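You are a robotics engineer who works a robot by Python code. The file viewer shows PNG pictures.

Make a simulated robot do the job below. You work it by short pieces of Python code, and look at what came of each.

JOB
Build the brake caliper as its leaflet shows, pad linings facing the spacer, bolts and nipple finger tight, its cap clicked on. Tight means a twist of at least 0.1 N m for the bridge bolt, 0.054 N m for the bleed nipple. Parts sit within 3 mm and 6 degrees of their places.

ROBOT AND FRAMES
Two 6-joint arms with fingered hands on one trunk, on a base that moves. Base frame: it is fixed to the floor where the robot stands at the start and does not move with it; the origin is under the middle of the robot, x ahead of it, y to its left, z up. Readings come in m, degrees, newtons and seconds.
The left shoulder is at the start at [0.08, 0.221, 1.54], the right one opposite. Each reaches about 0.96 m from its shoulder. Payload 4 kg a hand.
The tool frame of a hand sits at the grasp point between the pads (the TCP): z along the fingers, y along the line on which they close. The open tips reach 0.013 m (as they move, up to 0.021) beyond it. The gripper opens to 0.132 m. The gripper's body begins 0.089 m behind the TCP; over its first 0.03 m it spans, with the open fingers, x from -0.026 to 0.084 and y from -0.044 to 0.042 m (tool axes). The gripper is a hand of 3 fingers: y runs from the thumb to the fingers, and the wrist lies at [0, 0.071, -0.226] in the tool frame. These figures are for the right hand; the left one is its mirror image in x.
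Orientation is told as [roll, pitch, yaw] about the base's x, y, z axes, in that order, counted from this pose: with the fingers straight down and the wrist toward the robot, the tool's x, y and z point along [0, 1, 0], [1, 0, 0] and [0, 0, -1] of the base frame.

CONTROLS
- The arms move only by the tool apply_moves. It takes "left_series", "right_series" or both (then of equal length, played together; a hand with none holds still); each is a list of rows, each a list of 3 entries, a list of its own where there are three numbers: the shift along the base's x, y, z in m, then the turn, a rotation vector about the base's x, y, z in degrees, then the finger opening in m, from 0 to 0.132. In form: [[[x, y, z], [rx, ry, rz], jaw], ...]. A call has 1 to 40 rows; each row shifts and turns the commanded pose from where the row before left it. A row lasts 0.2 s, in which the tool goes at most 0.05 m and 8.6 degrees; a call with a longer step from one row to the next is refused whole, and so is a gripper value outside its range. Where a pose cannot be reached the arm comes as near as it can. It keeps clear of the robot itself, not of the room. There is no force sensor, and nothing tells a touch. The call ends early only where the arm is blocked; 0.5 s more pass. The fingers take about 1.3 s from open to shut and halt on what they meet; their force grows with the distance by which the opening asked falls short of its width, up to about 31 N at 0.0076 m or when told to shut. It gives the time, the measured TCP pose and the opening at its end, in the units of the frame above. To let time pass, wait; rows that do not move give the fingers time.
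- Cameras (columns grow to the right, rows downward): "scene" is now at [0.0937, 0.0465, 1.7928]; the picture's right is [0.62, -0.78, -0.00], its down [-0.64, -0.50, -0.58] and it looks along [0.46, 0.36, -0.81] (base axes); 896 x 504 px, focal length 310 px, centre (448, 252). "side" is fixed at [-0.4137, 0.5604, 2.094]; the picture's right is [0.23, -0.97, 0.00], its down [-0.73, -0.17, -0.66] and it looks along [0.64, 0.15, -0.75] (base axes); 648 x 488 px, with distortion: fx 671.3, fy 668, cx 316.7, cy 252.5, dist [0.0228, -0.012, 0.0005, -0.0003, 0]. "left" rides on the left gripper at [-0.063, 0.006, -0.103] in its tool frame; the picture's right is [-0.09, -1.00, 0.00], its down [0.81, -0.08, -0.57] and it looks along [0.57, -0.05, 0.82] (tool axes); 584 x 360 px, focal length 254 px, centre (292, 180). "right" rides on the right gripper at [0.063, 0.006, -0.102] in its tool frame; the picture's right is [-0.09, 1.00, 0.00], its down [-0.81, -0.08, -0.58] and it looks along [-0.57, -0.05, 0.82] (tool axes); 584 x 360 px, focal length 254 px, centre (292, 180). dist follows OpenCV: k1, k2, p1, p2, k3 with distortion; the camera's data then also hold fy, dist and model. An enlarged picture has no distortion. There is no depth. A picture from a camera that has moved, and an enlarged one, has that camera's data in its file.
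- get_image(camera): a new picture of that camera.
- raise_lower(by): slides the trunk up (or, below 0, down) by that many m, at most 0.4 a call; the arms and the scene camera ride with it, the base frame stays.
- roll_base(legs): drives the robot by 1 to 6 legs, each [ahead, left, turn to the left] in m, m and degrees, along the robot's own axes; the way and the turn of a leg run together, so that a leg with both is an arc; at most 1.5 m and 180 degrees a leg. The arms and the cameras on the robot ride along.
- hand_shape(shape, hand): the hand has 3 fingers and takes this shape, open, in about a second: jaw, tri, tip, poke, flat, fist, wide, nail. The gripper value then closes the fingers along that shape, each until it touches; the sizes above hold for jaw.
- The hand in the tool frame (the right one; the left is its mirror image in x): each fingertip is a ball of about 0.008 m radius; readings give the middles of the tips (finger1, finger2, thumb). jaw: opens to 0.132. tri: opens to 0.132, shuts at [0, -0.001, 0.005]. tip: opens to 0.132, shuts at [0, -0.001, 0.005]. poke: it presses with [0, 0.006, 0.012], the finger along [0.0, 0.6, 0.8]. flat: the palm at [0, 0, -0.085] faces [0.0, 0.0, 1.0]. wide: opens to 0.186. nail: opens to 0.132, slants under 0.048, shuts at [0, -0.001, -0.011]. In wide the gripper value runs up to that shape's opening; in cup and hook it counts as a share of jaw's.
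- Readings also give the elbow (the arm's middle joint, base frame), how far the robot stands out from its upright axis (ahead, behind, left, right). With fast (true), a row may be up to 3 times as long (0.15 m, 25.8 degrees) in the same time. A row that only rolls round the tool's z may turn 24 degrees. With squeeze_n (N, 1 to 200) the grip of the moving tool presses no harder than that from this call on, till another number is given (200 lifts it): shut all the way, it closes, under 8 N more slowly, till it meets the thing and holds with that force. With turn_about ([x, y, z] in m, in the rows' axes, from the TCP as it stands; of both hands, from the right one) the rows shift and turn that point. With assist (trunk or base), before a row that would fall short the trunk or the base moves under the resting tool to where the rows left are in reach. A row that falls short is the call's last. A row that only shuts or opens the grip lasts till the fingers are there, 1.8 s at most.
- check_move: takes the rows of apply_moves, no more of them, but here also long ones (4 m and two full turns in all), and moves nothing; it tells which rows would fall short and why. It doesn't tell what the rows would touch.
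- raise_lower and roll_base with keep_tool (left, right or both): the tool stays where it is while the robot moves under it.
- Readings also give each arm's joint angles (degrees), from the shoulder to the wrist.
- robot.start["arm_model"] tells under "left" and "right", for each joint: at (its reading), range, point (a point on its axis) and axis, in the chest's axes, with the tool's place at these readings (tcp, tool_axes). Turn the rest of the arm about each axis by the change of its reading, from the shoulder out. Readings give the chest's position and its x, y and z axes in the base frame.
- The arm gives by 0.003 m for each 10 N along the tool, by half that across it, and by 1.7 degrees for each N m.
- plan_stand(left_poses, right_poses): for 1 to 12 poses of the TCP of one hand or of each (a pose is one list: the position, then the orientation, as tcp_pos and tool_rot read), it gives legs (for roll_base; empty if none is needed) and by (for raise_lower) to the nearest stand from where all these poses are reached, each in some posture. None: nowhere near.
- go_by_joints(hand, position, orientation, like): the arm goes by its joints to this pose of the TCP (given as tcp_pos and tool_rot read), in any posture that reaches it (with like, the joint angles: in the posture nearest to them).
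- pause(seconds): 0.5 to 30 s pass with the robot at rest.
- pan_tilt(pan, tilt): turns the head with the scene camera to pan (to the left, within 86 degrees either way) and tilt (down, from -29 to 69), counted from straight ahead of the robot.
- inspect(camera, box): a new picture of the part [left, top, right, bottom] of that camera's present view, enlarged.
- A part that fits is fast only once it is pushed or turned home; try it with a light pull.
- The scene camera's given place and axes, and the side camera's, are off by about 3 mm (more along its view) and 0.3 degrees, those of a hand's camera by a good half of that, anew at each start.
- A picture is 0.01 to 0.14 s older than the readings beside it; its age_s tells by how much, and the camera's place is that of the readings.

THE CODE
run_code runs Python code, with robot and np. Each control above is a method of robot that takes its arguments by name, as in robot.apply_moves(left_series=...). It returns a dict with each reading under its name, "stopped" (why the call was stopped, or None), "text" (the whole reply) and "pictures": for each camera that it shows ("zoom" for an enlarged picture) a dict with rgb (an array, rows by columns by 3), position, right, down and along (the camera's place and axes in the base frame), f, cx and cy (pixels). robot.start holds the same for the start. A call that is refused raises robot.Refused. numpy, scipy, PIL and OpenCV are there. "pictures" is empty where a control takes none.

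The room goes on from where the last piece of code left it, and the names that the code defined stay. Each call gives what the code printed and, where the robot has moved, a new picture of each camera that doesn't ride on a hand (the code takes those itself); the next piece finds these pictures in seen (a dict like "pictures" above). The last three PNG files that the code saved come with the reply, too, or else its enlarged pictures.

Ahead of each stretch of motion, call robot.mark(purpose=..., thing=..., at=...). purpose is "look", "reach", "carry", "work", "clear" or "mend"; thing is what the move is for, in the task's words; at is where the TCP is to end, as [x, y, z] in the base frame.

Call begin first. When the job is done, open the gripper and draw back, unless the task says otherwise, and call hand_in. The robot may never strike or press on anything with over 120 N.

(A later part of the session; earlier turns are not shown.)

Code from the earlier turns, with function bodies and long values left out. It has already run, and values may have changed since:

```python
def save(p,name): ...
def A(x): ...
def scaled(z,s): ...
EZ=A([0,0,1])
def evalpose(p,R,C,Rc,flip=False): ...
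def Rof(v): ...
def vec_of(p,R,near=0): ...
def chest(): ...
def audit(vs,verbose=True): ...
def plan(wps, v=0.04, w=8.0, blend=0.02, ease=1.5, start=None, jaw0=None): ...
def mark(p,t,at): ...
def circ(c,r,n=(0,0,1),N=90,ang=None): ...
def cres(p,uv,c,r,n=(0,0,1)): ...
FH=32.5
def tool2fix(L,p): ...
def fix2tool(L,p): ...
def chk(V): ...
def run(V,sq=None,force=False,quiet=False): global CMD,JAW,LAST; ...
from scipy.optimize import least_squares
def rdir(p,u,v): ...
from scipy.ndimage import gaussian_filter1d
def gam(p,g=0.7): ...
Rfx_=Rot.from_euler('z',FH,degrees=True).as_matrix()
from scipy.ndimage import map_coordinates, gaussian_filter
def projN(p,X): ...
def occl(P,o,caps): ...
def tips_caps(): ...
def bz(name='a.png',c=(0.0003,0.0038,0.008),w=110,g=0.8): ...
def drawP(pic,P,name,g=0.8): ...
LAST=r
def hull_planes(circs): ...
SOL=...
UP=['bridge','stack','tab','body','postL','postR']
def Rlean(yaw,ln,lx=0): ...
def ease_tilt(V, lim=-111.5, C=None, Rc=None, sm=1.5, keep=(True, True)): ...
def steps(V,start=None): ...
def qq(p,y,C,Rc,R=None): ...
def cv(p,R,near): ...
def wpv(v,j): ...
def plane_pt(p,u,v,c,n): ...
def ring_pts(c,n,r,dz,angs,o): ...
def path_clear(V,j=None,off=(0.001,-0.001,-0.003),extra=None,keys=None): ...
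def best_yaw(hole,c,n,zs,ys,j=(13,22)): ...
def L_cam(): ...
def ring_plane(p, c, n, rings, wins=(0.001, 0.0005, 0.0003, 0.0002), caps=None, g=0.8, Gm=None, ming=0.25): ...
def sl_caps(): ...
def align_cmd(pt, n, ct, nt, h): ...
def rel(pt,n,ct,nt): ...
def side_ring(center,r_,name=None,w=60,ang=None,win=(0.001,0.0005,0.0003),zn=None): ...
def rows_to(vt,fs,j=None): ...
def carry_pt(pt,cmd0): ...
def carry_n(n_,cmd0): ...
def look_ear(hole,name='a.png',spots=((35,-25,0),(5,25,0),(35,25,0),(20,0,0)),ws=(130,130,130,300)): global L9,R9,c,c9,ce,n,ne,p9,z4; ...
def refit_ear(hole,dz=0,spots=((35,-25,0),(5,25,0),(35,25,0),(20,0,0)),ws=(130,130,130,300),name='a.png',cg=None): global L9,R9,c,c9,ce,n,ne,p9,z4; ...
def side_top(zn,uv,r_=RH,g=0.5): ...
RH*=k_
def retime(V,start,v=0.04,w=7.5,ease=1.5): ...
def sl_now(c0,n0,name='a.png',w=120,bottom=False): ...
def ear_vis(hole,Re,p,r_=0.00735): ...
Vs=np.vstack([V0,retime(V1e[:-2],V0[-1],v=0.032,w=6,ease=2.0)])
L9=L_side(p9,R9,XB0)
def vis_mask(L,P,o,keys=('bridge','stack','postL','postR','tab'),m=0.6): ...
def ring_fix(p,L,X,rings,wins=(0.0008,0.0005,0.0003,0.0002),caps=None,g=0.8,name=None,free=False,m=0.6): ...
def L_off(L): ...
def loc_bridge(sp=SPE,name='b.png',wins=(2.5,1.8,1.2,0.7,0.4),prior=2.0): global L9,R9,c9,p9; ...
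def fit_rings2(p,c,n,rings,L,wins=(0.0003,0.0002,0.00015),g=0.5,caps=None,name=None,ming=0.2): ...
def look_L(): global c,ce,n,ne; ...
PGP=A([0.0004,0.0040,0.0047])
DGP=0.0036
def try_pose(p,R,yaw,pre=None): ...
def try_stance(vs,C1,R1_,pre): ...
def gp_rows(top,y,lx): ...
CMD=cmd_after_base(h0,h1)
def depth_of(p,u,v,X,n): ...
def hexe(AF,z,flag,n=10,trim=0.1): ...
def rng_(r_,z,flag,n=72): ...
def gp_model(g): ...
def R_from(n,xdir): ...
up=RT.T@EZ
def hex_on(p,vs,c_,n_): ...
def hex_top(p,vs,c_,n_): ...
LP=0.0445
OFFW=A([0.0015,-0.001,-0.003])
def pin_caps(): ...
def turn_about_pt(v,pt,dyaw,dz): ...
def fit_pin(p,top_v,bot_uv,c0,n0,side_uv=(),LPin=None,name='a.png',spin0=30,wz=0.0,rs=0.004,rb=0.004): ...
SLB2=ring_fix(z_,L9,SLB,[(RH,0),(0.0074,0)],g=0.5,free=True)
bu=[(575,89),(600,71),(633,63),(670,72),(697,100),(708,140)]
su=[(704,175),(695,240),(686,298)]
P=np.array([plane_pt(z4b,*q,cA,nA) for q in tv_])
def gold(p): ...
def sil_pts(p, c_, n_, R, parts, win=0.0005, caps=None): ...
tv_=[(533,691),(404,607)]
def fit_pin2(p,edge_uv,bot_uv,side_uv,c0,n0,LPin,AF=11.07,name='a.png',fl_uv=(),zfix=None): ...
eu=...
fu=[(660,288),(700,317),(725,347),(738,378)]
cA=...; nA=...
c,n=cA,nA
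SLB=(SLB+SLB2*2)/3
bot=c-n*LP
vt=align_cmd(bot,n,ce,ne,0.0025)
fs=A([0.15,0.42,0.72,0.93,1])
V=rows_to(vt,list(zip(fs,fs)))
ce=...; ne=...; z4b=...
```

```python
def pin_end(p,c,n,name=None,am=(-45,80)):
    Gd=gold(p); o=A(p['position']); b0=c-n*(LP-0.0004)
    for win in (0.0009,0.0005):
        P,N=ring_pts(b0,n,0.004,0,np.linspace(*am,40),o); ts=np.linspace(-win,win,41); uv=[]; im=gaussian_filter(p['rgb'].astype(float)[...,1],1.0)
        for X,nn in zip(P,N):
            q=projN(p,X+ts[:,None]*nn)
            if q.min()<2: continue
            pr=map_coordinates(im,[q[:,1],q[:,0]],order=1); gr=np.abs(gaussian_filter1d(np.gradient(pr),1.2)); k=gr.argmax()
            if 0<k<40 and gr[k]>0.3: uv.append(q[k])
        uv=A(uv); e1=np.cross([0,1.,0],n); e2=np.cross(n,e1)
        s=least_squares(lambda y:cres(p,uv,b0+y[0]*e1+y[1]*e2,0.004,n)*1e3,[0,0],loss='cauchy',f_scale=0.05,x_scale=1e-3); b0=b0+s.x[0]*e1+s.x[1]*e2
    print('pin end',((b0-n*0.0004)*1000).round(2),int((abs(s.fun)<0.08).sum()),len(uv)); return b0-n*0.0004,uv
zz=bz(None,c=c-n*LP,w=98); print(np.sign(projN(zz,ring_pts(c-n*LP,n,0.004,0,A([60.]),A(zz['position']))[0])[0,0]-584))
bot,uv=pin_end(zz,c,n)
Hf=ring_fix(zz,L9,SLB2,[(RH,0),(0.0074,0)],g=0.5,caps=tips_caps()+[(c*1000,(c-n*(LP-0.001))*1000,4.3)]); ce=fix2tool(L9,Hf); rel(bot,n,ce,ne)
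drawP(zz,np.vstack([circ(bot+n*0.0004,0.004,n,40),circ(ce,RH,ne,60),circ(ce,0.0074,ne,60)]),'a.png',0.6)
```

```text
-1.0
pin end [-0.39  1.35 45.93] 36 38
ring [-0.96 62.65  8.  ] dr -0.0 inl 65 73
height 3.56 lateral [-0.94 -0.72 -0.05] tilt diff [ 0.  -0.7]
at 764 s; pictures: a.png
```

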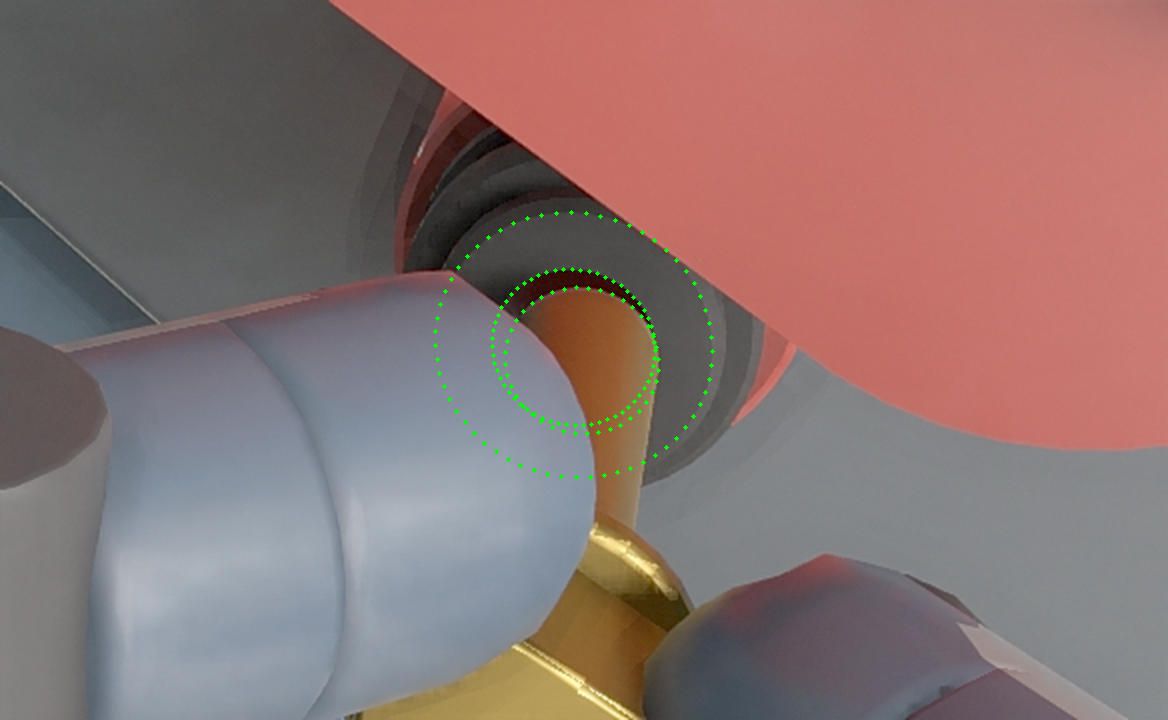

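```python
vt=align_cmd(bot,n,ce,ne,-0.003)
V=rows_to(vt,((0.8,0.12),(1,0.3),(1,0.5),(1,0.75),(1,1))); print((V[:,:3]-CMD[:3]).round(4),path_clear(V,3,off=L_off(L9),keys=UP))
r=run(V,sq=4,force=chk(V)=='ok'); print(LAST['left_fingertips'])
loc_bridge(name=None); ne=L9['R'].T@EZ; ce=fix2tool(L9,Hf); rel(bot,n,ce,ne); z4b=bz('a.png',c=c-n*0.018,w=110,g=0.7)
```

```text
[[-0.0003  0.0012 -0.0008]
 [-0.0004  0.0015 -0.002 ]
 [-0.0004  0.0015 -0.0033]
 [-0.0004  0.0015 -0.0049]
 [-0.0004  0.0015 -0.0065]] [(5.5, 'f1', 'bridge'), (5.2, 'f1', 'bridge'), (4.7, 'f1', 'bridge'), (4.2, 'f1', 'bridge'), (4.0, 'f1', 'bridge')]
t 765.6 stop None | tcp [0.5117 0.9792 0.9819] tilt [ 4.12 -2.47] yaw 71.06 | meas-cmd mm [ 2.7 -1.1 -2.1] [ 0.28 -0.04  0.27] | open 0.0041 trunk 1.578
[[-0.0124, 0.009, 0.0031], [0.0123, 0.0089, 0.005], [0.0004, -0.0103, 0.0038]]
part at [-50.85 -33.35   3.41] a [-0.6145  0.7857  0.0717] up [-0.015   0.0792 -0.9967] n 161 inl 154 med 0.041 g [18.8  24.15  1.88  9.97  4.45  3.53 12.  ]
tool [-5.19 60.55 50.48  2.12 -4.11 37.95] dfix [0.56 0.67 0.6 ]
height -3.19 lateral [-0.13  0.36  0.03] tilt diff [ 0.1 -0.2]
at 766 s; pictures: scene, side, a.png
```

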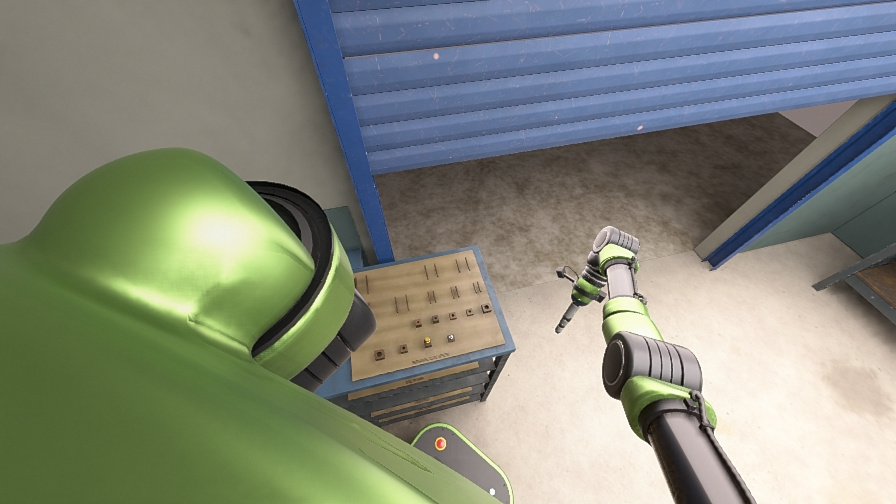

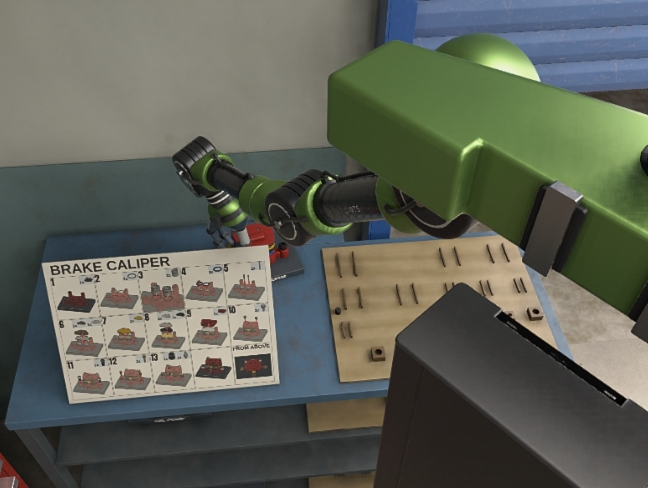

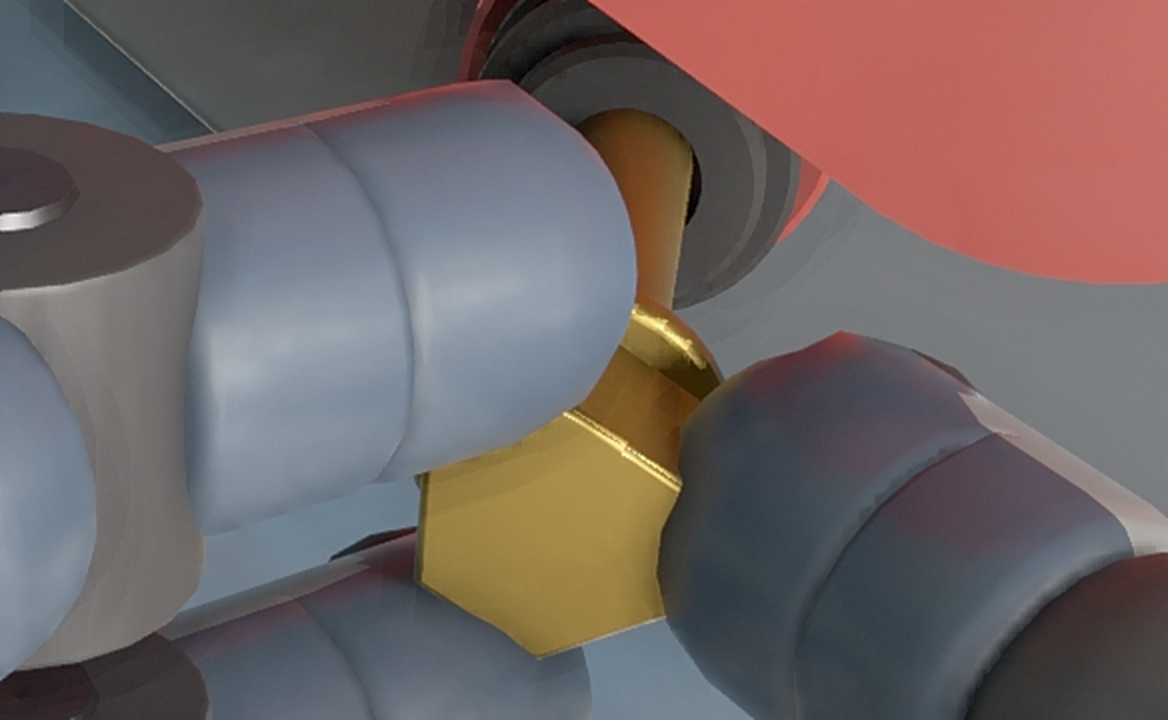

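```python
vt=align_cmd(c,ne,ce,ne,0.0135); vt[:3]+=Rof(CMD)@A([0.0002,0,0])
V=rows_to(vt,((0.6,0.08),(1,0.25),(1,0.47),(1,0.69),(1,0.88),(1,1))); print((V[:,:3]-CMD[:3]).round(4),chk(V),[qq(v[:3]+OFFW,0,*chest(),Rof(v)) for v in V],path_clear(V,3,off=L_off(L9),keys=UP))
```

```text
[[-0.     -0.     -0.0022]
 [-0.     -0.     -0.007 ]
 [-0.     -0.     -0.0131]
 [-0.     -0.     -0.0192]
 [-0.     -0.     -0.0245]
 [-0.     -0.     -0.0278]] ok [(35, -110, 71), (33, -109, 71), (30, -107, 71), (27, -105, 72), (22, -102, 74), (19, -100, 77)] [(3.9, 'f1', 'bridge'), (3.9, 'f1', 'bridge'), (3.9, 'tm', 'bridge'), (3.8, 'td', 'bridge'), (3.8, 'tm', 'stack'), (3.7, 'tm', 'stack')]
at 766 s; pictures: scene, side
```

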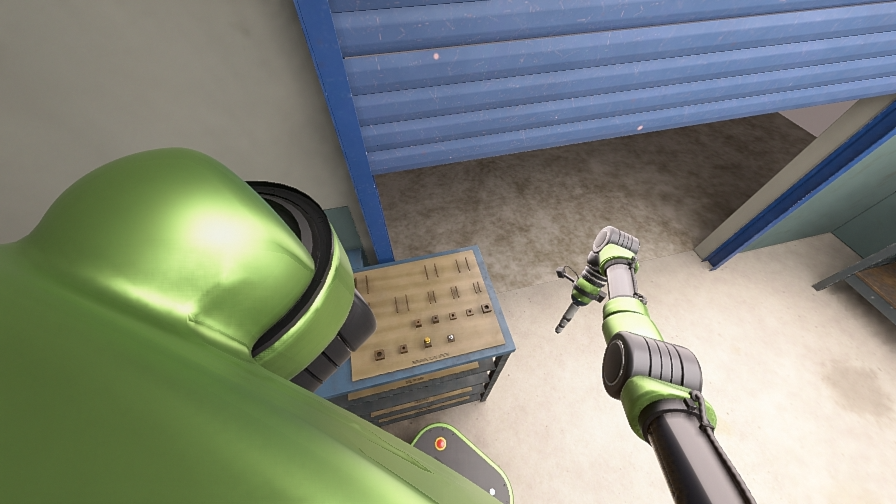

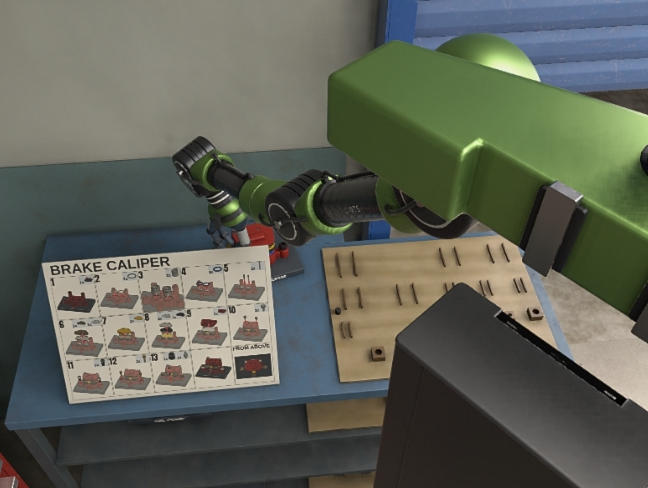

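```python
r=run(V,sq=4,force=True); print(LAST['left_fingertips'])
SPE2=dict(spots=((33,25,0),(0,32,0),(-12,15,0),(10,25,0)),ws=(150,150,150,400))
loc_bridge(name=None,sp=SPE2); ne=L9['R'].T@EZ; ce=fix2tool(L9,Hf); rel(c,n,ce,ne); z4b=bz('a.png',c=c-n*0.005,w=110,g=0.7)
drawP(z4b,c+hexe(11.07,0,0)[:,:3]@R_from(n,[np.cos(np.radians(31)),np.sin(np.radians(31)),0]).T/1000,'a.png',0.7)
```

```text
t 767.5 stop None | tcp [0.5116 0.9803 0.9502] tilt [ 3.94 -2.08] yaw 71.17 | meas-cmd mm [ 2.6  0.  -6. ] [0.09 0.35 0.38] | open 0.0044 trunk 1.5781
[[-0.0124, 0.009, 0.0031], [0.0123, 0.0089, 0.005], [0.0004, -0.0103, 0.0038]]
part at [-51.87 -31.27 -25.22] a [-0.6151  0.7859  0.0638] up [-0.0112  0.0722 -0.9973] n 156 inl 149 med 0.035 g [18.8  24.15  1.88  9.97  4.45  3.53 12.  ]
tool [-5.62 61.1  21.73  2.05 -3.66 37.98] dfix [-0.93  0.73 -0.21]
height 12.53 lateral [ 0.82 -0.02 -0.01] tilt diff [-0.1  0.2]
at 768 s; pictures: scene, side, a.png
```

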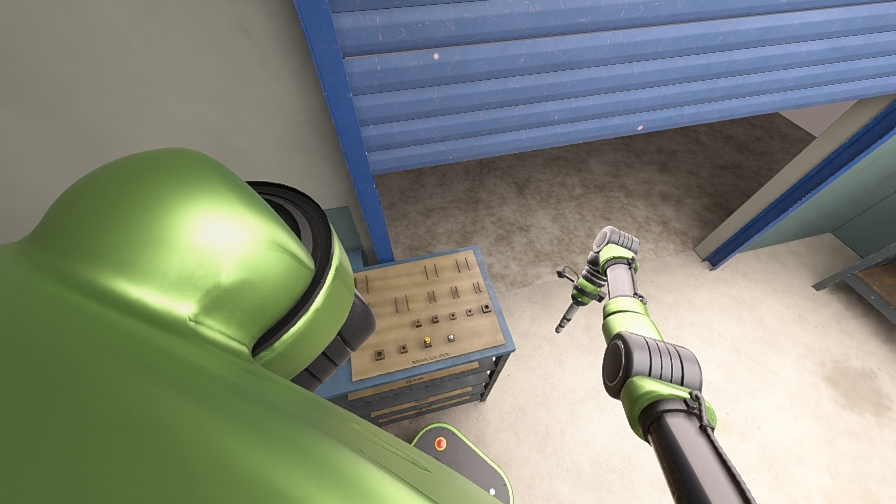

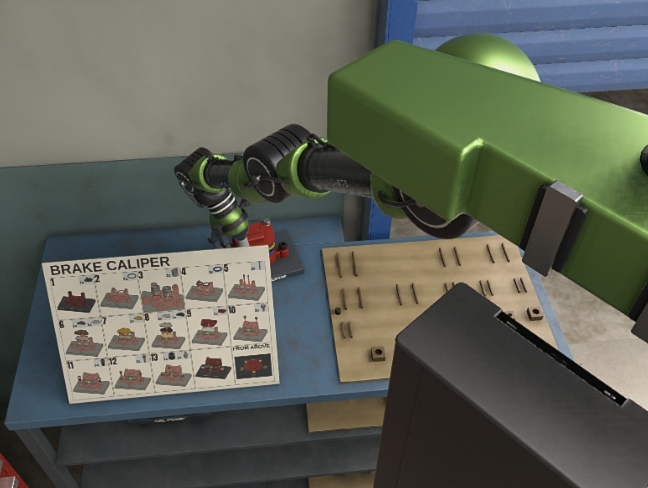

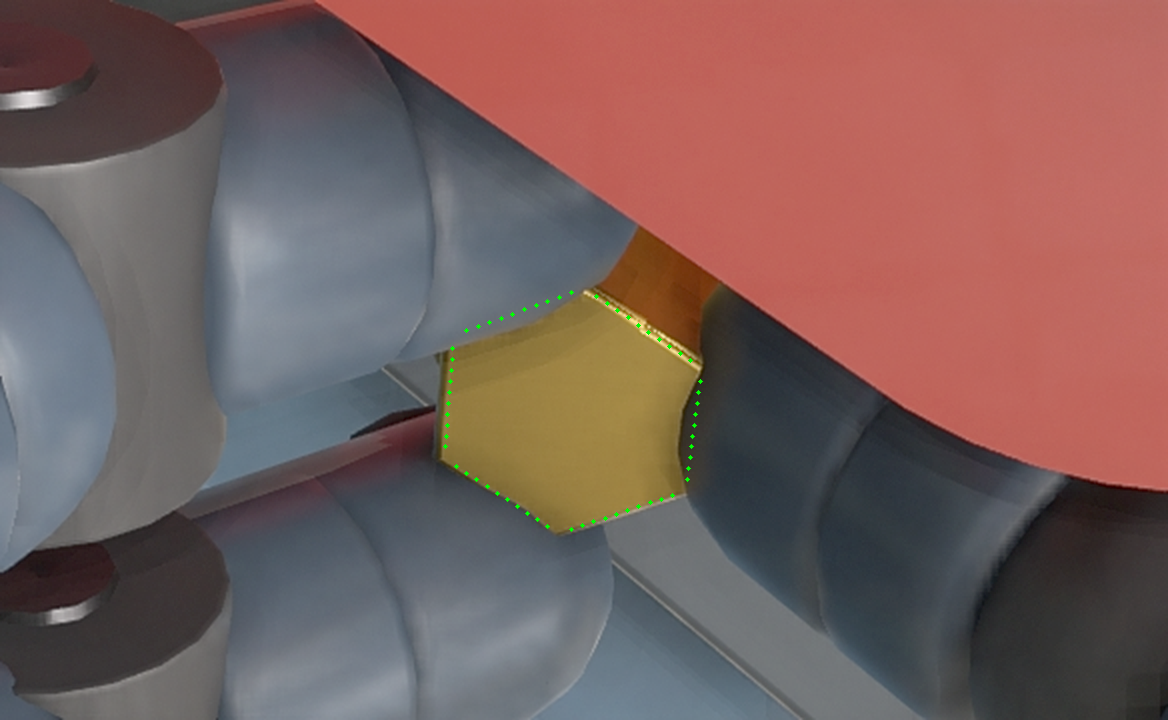

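```python
print(LAST['text']); print(evalpose(CMD[:3]+OFFW,Rof(CMD),*chest())[0])
```

```text
time: 767.5
left_tcp_pos: [0.5116, 0.9803, 0.9502]
left_tool_rot: [-0.7, -4.4, 71.2]
left_opening: 0.0044
left_shape: tri
left_fingertips: [[-0.0124, 0.009, 0.0031], [0.0123, 0.0089, 0.005], [0.0004, -0.0103, 0.0038]]
left_joint angles: [88.3, 53.2, 0.0, 7.5, 9.8, -94.8, 13.2]
left_elbow: [0.3646, 0.801, 1.3816]
right_tcp_pos: [0.5018, 0.0691, 1.0251]
right_tool_rot: [0.0, 0.1, -32.8]
right_opening: 0.1318
right_shape: jaw
right_fingertips: [[0.0123, 0.0743, 0.0048], [-0.0126, 0.0739, 0.0047], [0.0, -0.0755, 0.0044]]
right_joint angles: [-20.8, 48.4, 0.0, 30.1, 14.7, -115.9, 22.7]
right_elbow: [0.2378, 0.0996, 1.358]
left joints allow a turn about the tool's z of: [0.0, -10.0]
trunk travel left (down, up): [-0.831, 0.009]
robot x, y, heading: [-0.0055, 0.3949, -33.1]
stands out: [0.739, 0.29, 0.882, 0.309]
chest position: [-0.0022, 0.3937, 1.5781]
chest axes: [[0.8392, -0.5438, -0.0022], [0.5438, 0.8392, -0.0025], [0.0032, 0.0009, 1.0]]
head pan, tilt: [38.4, 54.2]
[  87.9223   46.9086    0.       20.4573   10.0345 -101.4377   14.4305]
at 768 s; pictures: none, as the robot has not moved
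```

```python
c0=CMD.copy(); tx_,ty_=Rof(CMD)[:,0],Rof(CMD)[:,1]
V=np.array([np.r_[c0[:3]+[0,0,dz/1000],c0[3:],j] for dz,j in ((0,0.009),(1,0.016))])
pm=Vs[-1].copy(); pm[:3]+=Rfx_@A([0,0.003,0.006]); pm[5]=70; pm[3:5]=[15,-8]
fs=A([0.06,0.2,0.4,0.62,0.82,0.95,1]); V2=np.array([np.r_[V[-1,:3]+(pm[:3]-V[-1,:3])*f,V[-1,3:6]+(pm[3:6]-V[-1,3:6])*max(0,(f-0.3)/0.7),0.016+0.004*f] for f in fs])
V=np.vstack([V,V2]); print(steps(V),chk(V),[qq(v[:3]+OFFW,0,*chest(),Rof(v))[1] for v in V],path_clear(V,off=L_off(L9),keys=UP))
```

```text
(np.float64(0.0104), np.float64(3.93)) ok [-101, -102, -103, -106, -109, -112, -112, -113, -113] [(4.8, 'tm', 'stack'), (5.3, 't', 'stack'), (5.4, 't', 'stack'), (5.6, 't', 'stack'), (5.9, 't', 'bridge'), (6.5, 't', 'bridge'), (8.8, 't', 'bridge'), (12.0, 't', 'bridge'), (13.5, 't', 'bridge')]
at 768 s; pictures: scene, side
```

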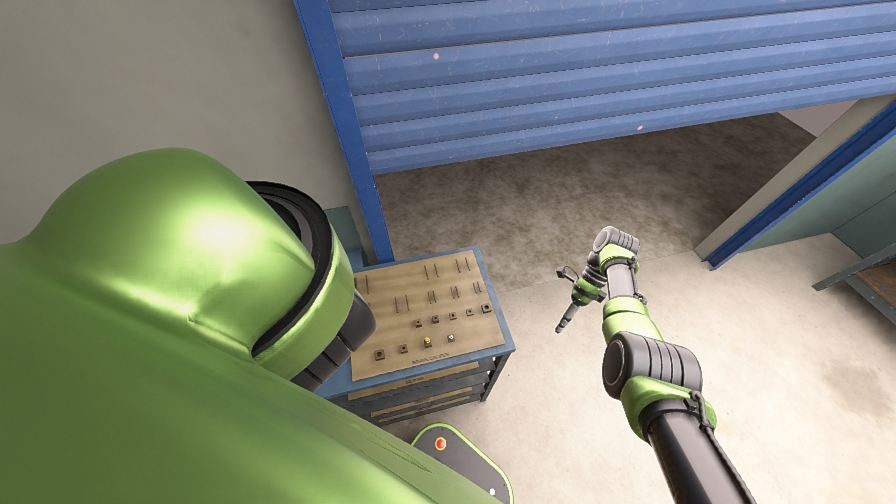

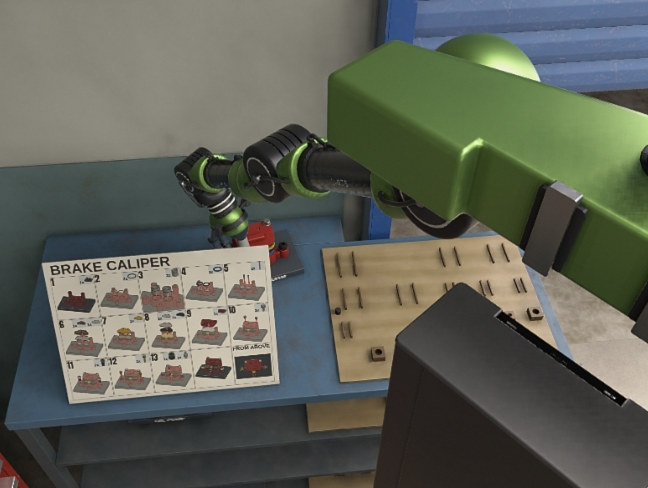

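```python
mark('clear','guide pin',pm); r=run(V,sq=4,force=True); print(LAST['left_fingertips'],LAST['left_joint angles'])
loc_bridge(name=None,wins=(3,2,1.2,0.7,0.4)); ne=L9['R'].T@EZ; ce=fix2tool(L9,SLB); zz=bz('a.png',c=ce+ne*0.006,w=98,g=0.7)
```

```text
t 770.4 stop None | tcp [0.5116 0.9839 1.0006] tilt [15.34 -7.88] yaw 70.25 | meas-cmd mm [ 2.5 -1.2 -3.8] [0.34 0.12 0.25] | open 0.0208 trunk 1.5792
[[-0.0121, 0.0166, 0.0047], [0.0117, 0.017, 0.0054], [-0.0003, -0.018, 0.0038]] [87.7, 28.7, 0.0, 62.7, 8.5, -112.8, 16.4]
part at [-52.79 -42.49  15.89] a [-0.5979  0.7615  0.2504] up [-0.0349  0.2874 -0.9572] n 168 inl 146 med 0.043 g [18.8  24.15  1.88  9.97  4.45  3.53 12.  ]
tool [ -3.09  64.76  70.79   8.45 -14.56  37.04] dfix [-0.27  0.75  0.31]
at 770 s; pictures: scene, side, a.png
```

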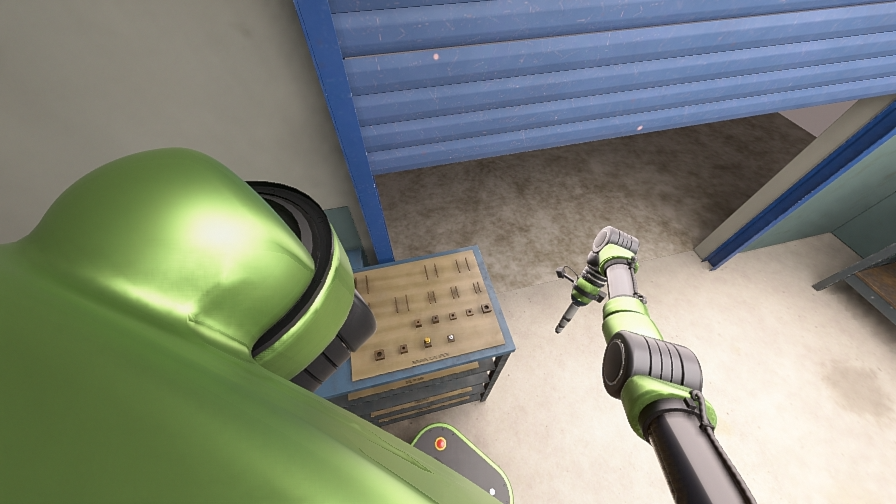

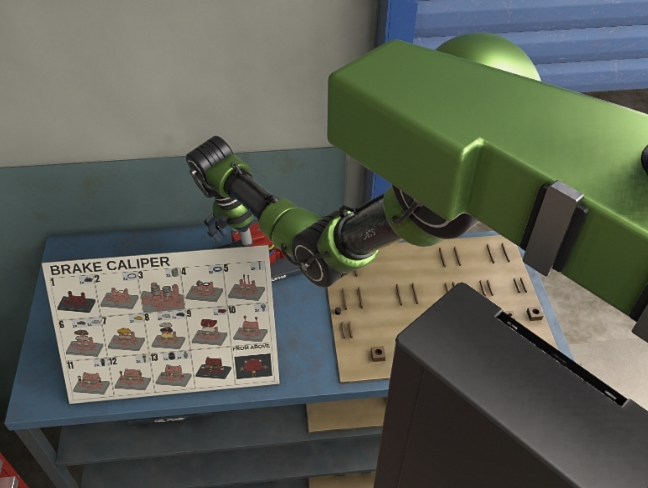

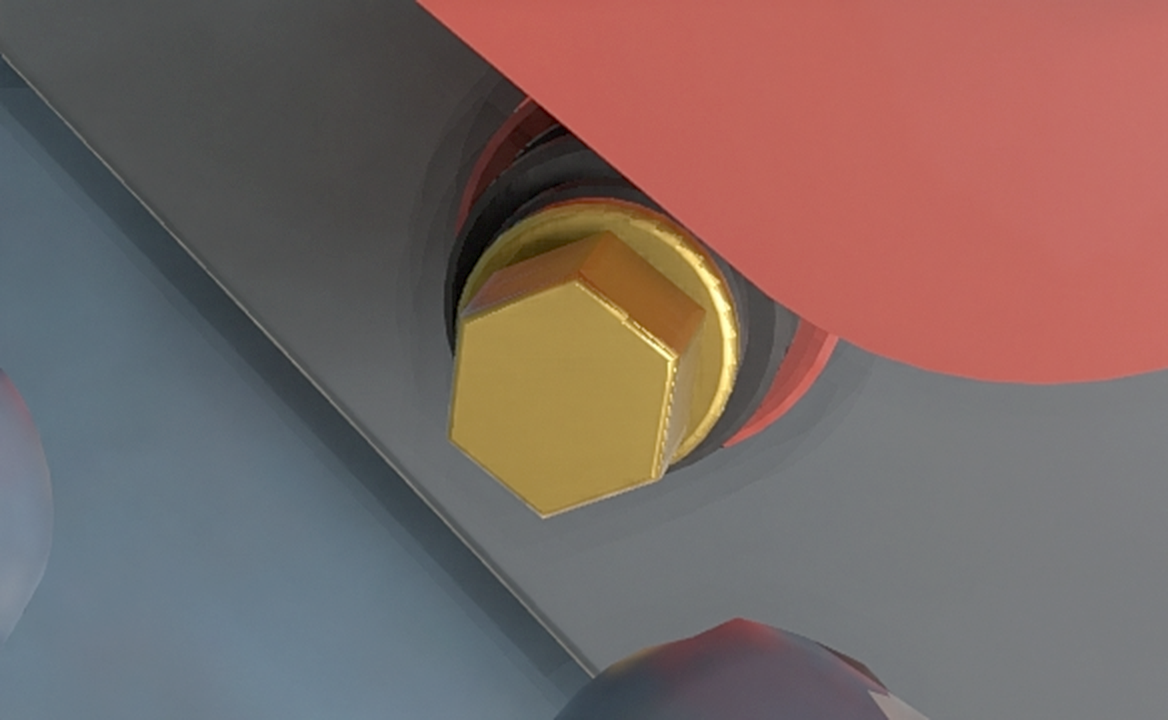

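```python
vs=[(575,284),(669,359),(654,474),(544,513),(451,438),(464,321)]
for h_ in (0.009,0.010,0.011,0.012):
    cc,R_,P=hex_on(zz,vs,ce+ne*h_,ne); print(h_,round(R_*1000,3),((tool2fix(L9,cc)-SLB)*1000).round(2))
Pf=np.array([tool2fix(L9,q) for q in P]); d=Pf-Pf.mean(0); print('corner dirs',(np.degrees(np.arctan2(d[:,1],d[:,0]))%60).round(1))
a=robot.inspect(camera='side',box=[232,355,274,387])['pictures']['zoom']; save(scaled(gam(a,0.8),2),'a.png')
```

```text
0.009 6.517 [-0.36  1.31  9.  ]
0.01 6.476 [-0.26  0.92 10.  ]
0.011 6.434 [-0.16  0.53 11.  ]
0.012 6.392 [-0.07  0.14 12.  ]
corner dirs [7.8 8.4 9.  8.3 8.1 7.5]
at 770 s; pictures: a.png
```

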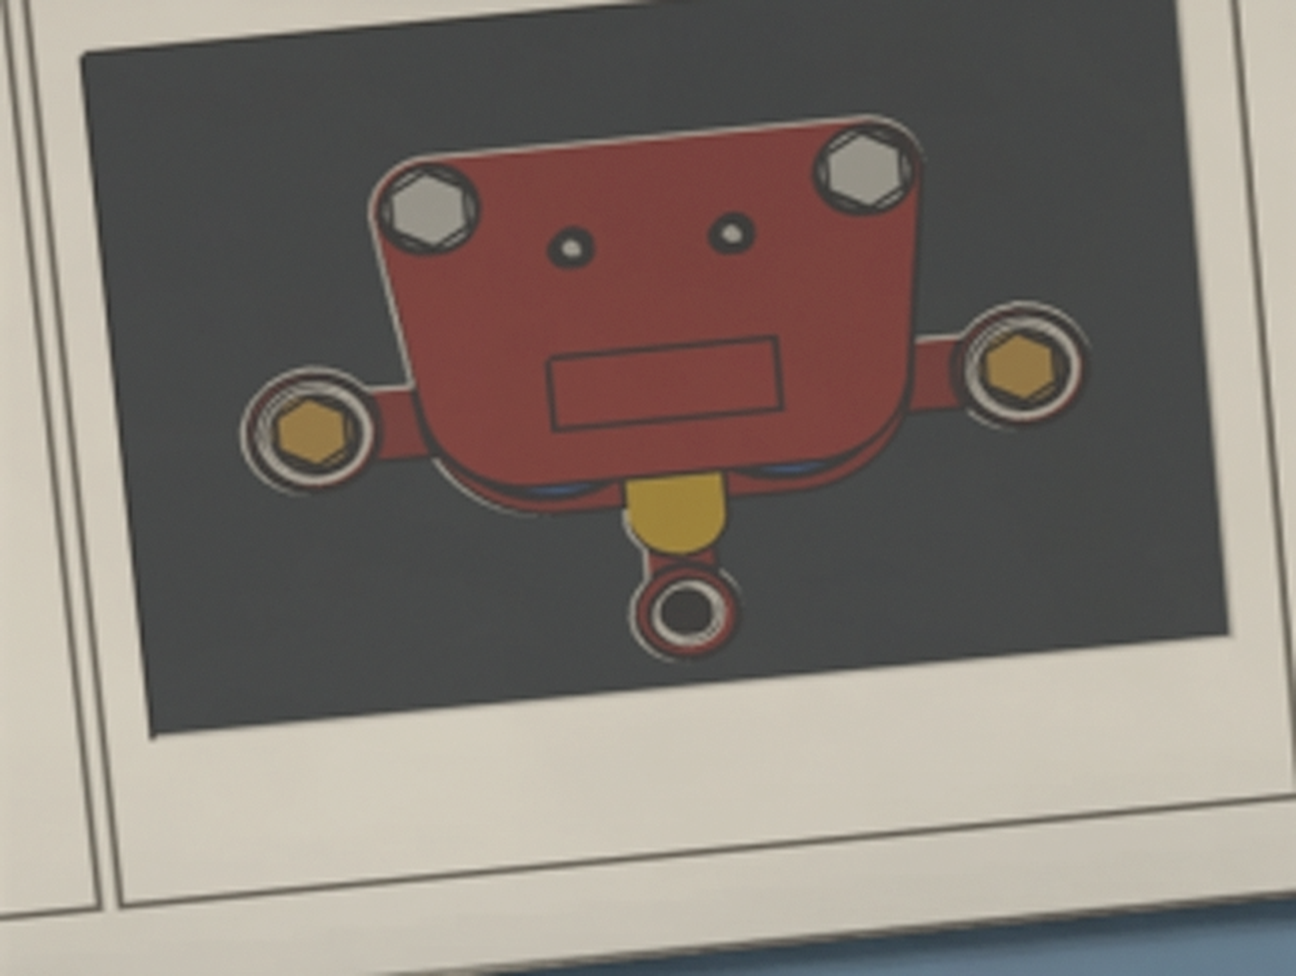

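```python
PT_L=np.r_[SLB[:2]+[-0.0001,0.0003],0.0192]
def cmd_fix(L,pt,Xf,yaw,lx=0,ln=0):
    # command that puts tool point pt on fixture point Xf with the given true heading and lean
    Rf=Rlean(yaw-FH,ln,lx); o=A(Xf)-Rf@pt
    return vec_of(L['cmd'][:3]+Rfx_@(o-L['p']),Rfx_@Rf@L['R'].T@Rfx_.T@Rof(L['cmd']),yaw)
ptp=A([0.0,0.0047,0.0012])
v70=cmd_fix(L9,ptp,PT_L,70.5,-9); v62=cmd_fix(L9,ptp,PT_L,61.5,-9)
fs=A([0.08,0.28,0.52,0.76,0.93,1]); V=np.array([np.r_[CMD[:3]+(v70[:3]-CMD[:3])*A([min(1,f*1.6),min(1,f*1.6),f]),CMD[3:]+(v70[3:]-CMD[3:])*min(1,f*1.15),0.018] for f in fs])
print(steps(V),chk(V),[qq(v[:3]+OFFW,0,*chest(),Rof(v)) for v in V],path_clear(V,off=L_off(L9),keys=UP))
print(path_clear(np.array([np.r_[v62,0.004],np.r_[v62,0.016]]),off=L_off(L9),keys=UP))
```

```text
(np.float64(0.0124), np.float64(2.22)) ok [(60, -112, 48), (56, -111, 47), (50, -109, 47), (42, -107, 50), (36, -104, 53), (35, -103, 53)] [(11.3, 't', 'bridge'), (6.0, 't', 'bridge'), (4.4, 't', 'bridge'), (3.9, 't', 'stack'), (3.9, 't', 'stack'), (3.9, 't', 'stack')]
[(5.5, 'd', 'bridge'), (7.1, 'd', 'bridge')]
at 770 s; pictures: scene, side
```

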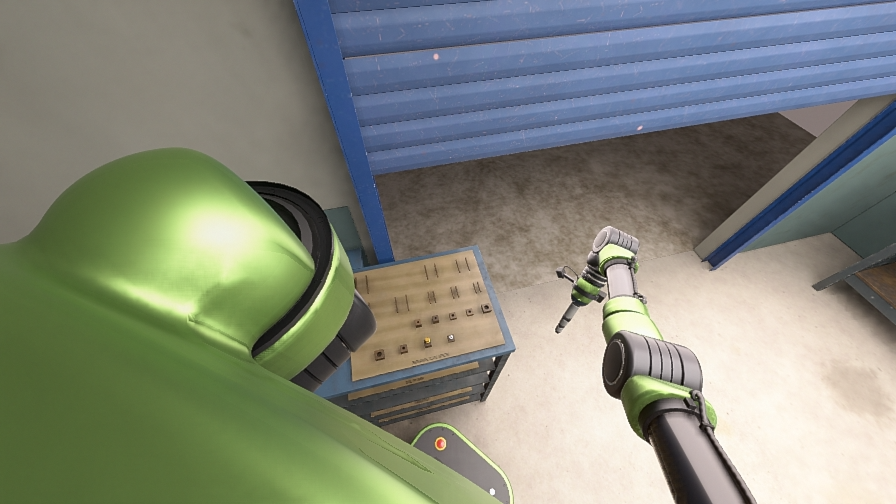

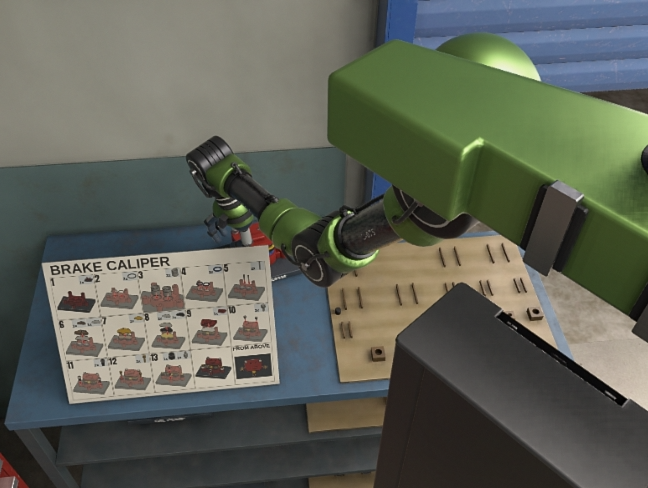

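```python
mark('work','guide pin',v62); r=run(V,sq=4,force=True)
loc_bridge(name=None,sp=SPE2); print('head in tool',(fix2tool(L9,PT_L)*1000).round(2)); zz=bz('a.png',c=ptp+[0,0,0.005],w=110,g=0.7)
```

```text
t 772.0 stop None | tcp [0.5124 0.9788 0.9485] tilt [ 8.7  -2.98] yaw 71.1 | meas-cmd mm [ 2.3 -1.  -4.8] [0.16 0.28 0.12] | open 0.0161 trunk 1.5792
part at [-50.27 -28.19 -31.19] a [-0.6165  0.7781  0.1201] up [ 0.0023  0.1543 -0.988 ] n 158 inl 142 med 0.035 g [18.8  24.15  1.88  9.97  4.45  3.53 12.  ]
tool [-5.21 59.86 18.85  5.58 -6.91 38.05] dfix [0.46 1.27 0.71]
head in tool [-0.13  4.85  0.41]
at 772 s; pictures: scene, side, a.png
```

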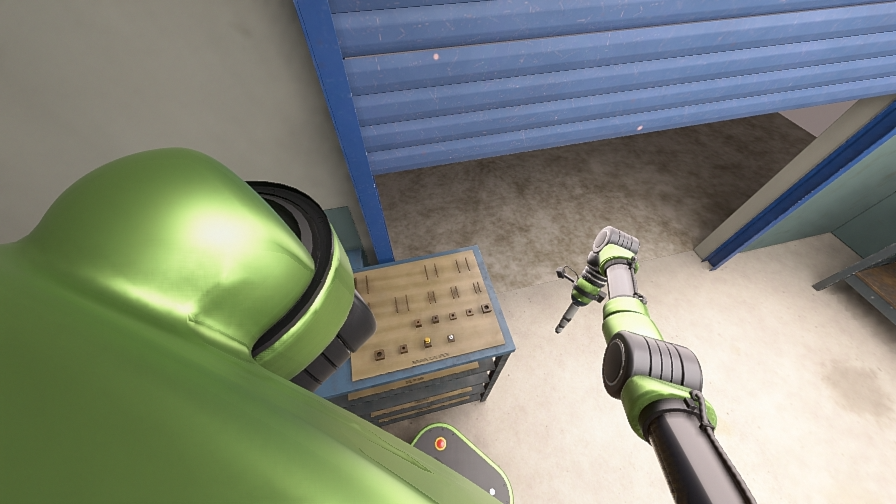

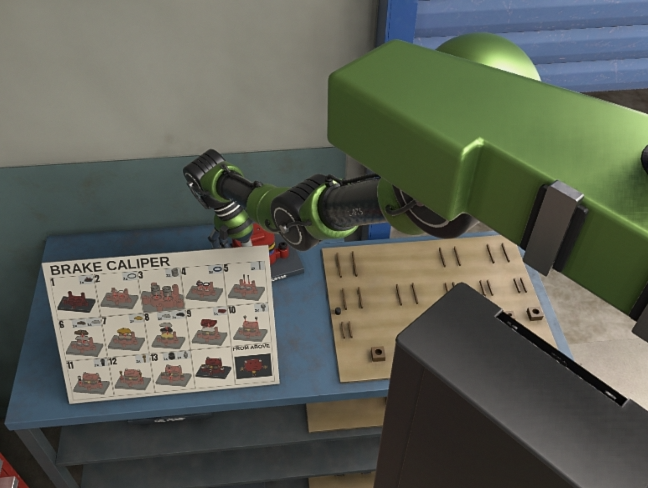

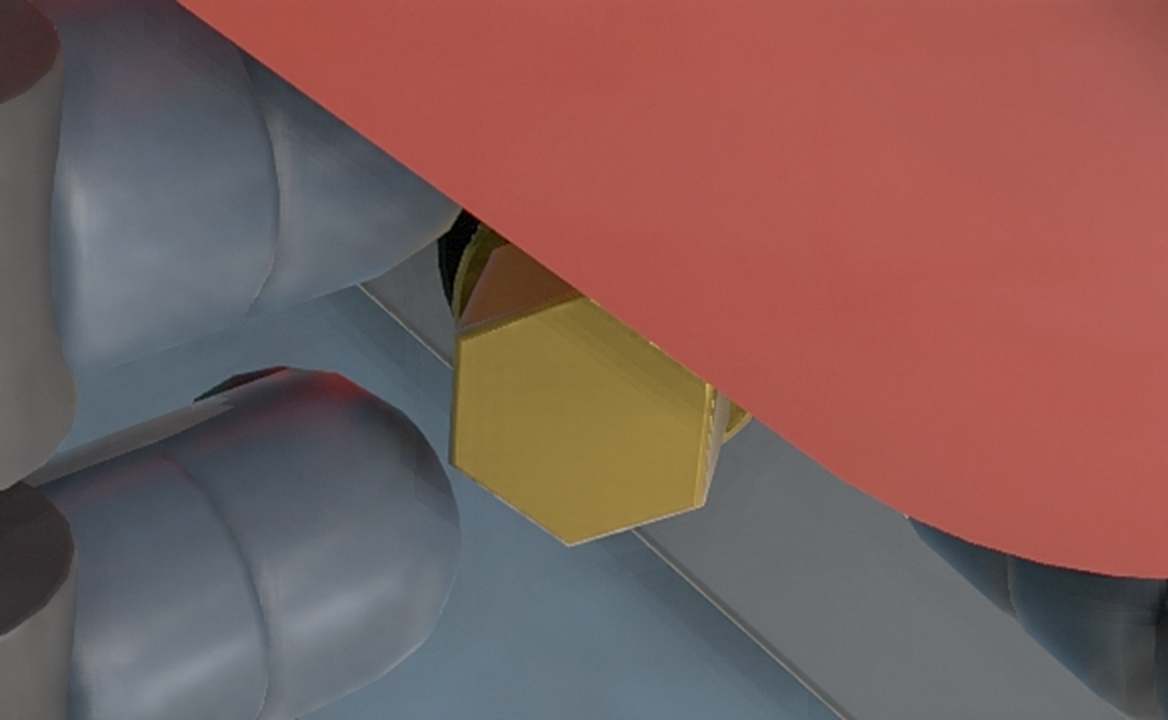

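```python
ph=fix2tool(L9,PT_L); c0=CMD.copy()
V=np.array([np.r_[c0,0.009],np.r_[c0,0.001],np.r_[turn_about_pt(c0,ph,-4.5,-0.0008),0.001],np.r_[turn_about_pt(c0,ph,-9,-0.0015),0.001],np.r_[turn_about_pt(c0,ph,-9,-0.001),0.009],np.r_[turn_about_pt(c0,ph,-9,0),0.016]])
print(chk(V)); r=run(V,sq=4,force=True); print(LAST['left_fingertips'])
loc_bridge(name=None,sp=SPE2); print('head in tool',(fix2tool(L9,PT_L)*1000).round(2)); zz=bz('a.png',c=ptp+[0,0,0.005],w=110,g=0.7)
```

```text
ok
t 775.4 stop None | tcp [0.5129 0.9799 0.949 ] tilt [ 8.1  -4.14] yaw 62.31 | meas-cmd mm [ 3.5 -0.3 -4.3] [0.18 0.42 0.33] | open 0.0139 trunk 1.5792
[[-0.0119, 0.0148, 0.0058], [0.0123, 0.0152, 0.0063], [-0.0001, -0.017, 0.0035]]
part at [-55.42 -20.35 -29.87] a [-0.4905  0.8615  0.1313] up [ 0.0028  0.1522 -0.9883] n 139 inl 134 med 0.03 g [18.8  24.15  1.88  9.97  4.45  3.53 12.  ]
tool [-5.63 60.55 18.92  4.43 -7.55 29.36] dfix [0.08 1.45 1.23]
head in tool [-0.2   4.84  0.47]
at 775 s; pictures: scene, side, a.png
```

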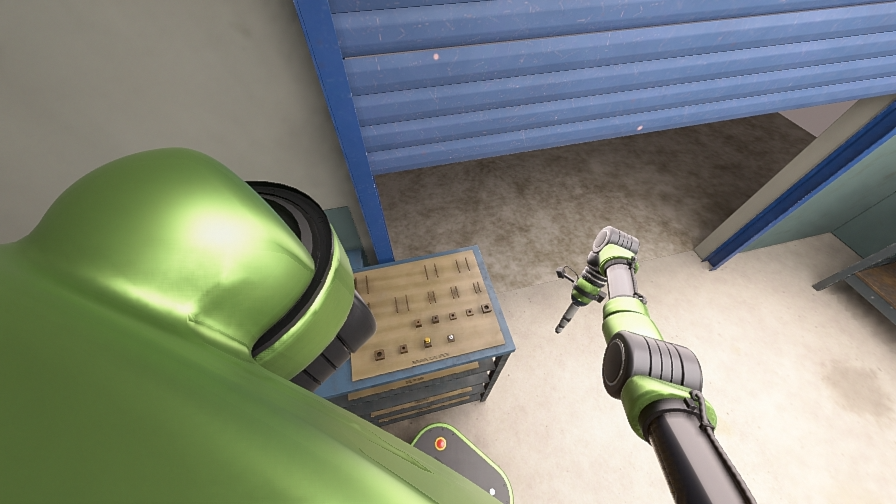

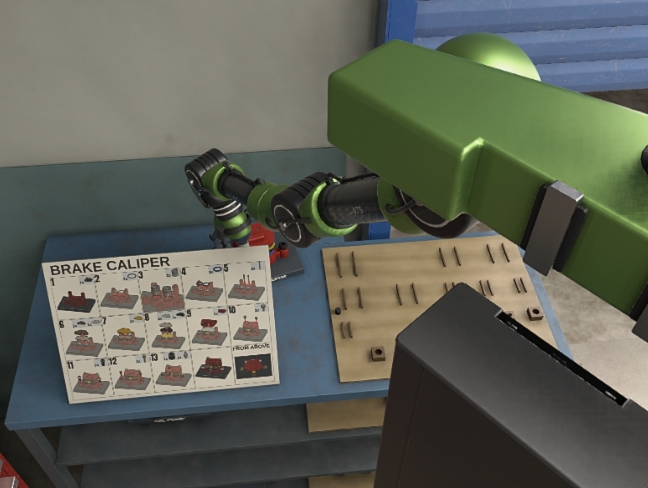

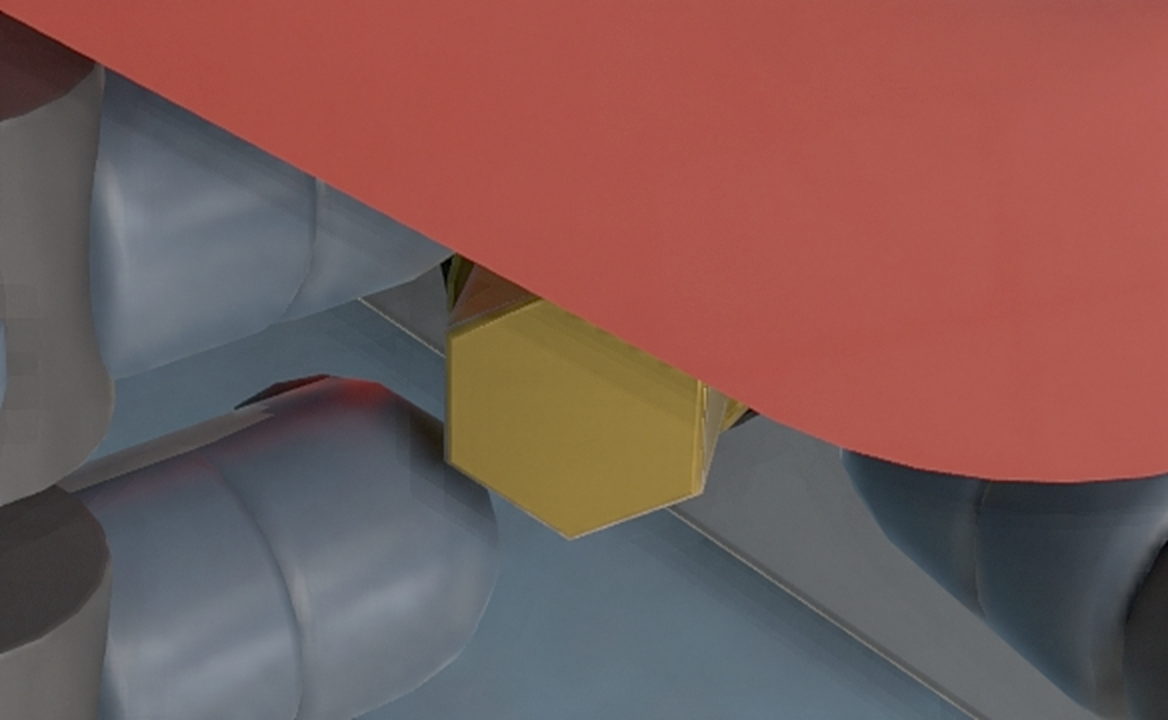

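```python
ne=L9['R'].T@EZ; Pf=np.array([tool2fix(L9,plane_pt(zz,*q,fix2tool(L9,PT_L),ne)) for q in ((453,337),(450,458),(570,536),(694,490))]); d=np.diff(Pf,axis=0); print('edge dirs',((np.degrees(np.arctan2(d[:,1],d[:,0]))+30)%60-30).round(1),np.linalg.norm(d,axis=1))
SOL['gpL']=(hull_planes([(-2,62,8)]),8,19.2)
top2=A([0.4097,0.4743,0.932]); ygp=49; Rg=Rlean(ygp,0,-8); OFFW=A([0.0025,-0.0005,-0.0032])
vg=cv(top2-[0,0,DGP]-Rg@PGP-OFFW,Rg,ygp); va=vg.copy(); va[2]+=0.026
c0=CMD.copy(); pm=c0.copy(); pm[:3]+=Rfx_@A([0.001,0.004,0.047]); pm[3:6]=[14,-8,68]
fs=A([0.08,0.25,0.48,0.74,1]); V0=np.array([np.r_[c0[:3]+(pm[:3]-c0[:3])*f,c0[3:5]+(pm[3:5]-c0[3:5])*max(0,(f-0.3)/0.7),c0[5]+(68-c0[5])*min(1,f*2.2),0.016+0.004*f] for f in fs])
V1=plan([(pm[0]+0.004,pm[1]-0.012,1.014,66,0.022,*pm[3:5]),(0.525,0.86,1.012,64,0.024,10,-8),(0.46,0.60,0.985,55,0.026,*va[3:5]),wpv(va,0.026)],v=0.04,w=6,blend=0.03,ease=1.0,start=V0[-1,:6],jaw0=0.02)
V1e,s_=ease_tilt(V1,lim=-112.5); V=np.vstack([V0,retime(V1e,V0[-1],v=0.04,w=6.5,ease=1.6)]); print(len(V),s_,steps(V),audit(V),chk(V)); print(path_clear(V,off=L_off(L9)))
print(chk(np.vstack([V,np.r_[vg,0.02]])))
```

```text
edge dirs [0.6 0.6 2.5] [0.0063 0.0066 0.0065]
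21 [ 7.5 11.  13.  14.5 15.5 15.5 15.5 14.5 13.5 12.5 10.5  7.8  5.2  2.6  0. ] (np.float64(0.0387), np.float64(5.68)) {'joint': (1.759, 5), 'elbow': (37.21, 0), 'leaf': (0.037, 9), 'camleaf': (0.14, 7), 'post': (0.134, 10), 'wall': (0.08, 0)} ok
[(1.2, 't', 'gpL'), (2.1, 't', 'gpL'), (6.9, 't', 'bridge'), (7.6, 't', 'bridge'), (11.9, 't', 'bridge'), (11.1, 't', 'bridge'), (13.9, 't', 'bridge'), (23.8, 't', 'bridge'), (29.9, 'f1', 'bridge'), (43.5, 'f2', 'bridge'), (71.4, 'f2', 'bridge'), (99,), (99,), (99,)]
ok
at 775 s; pictures: scene, side
```

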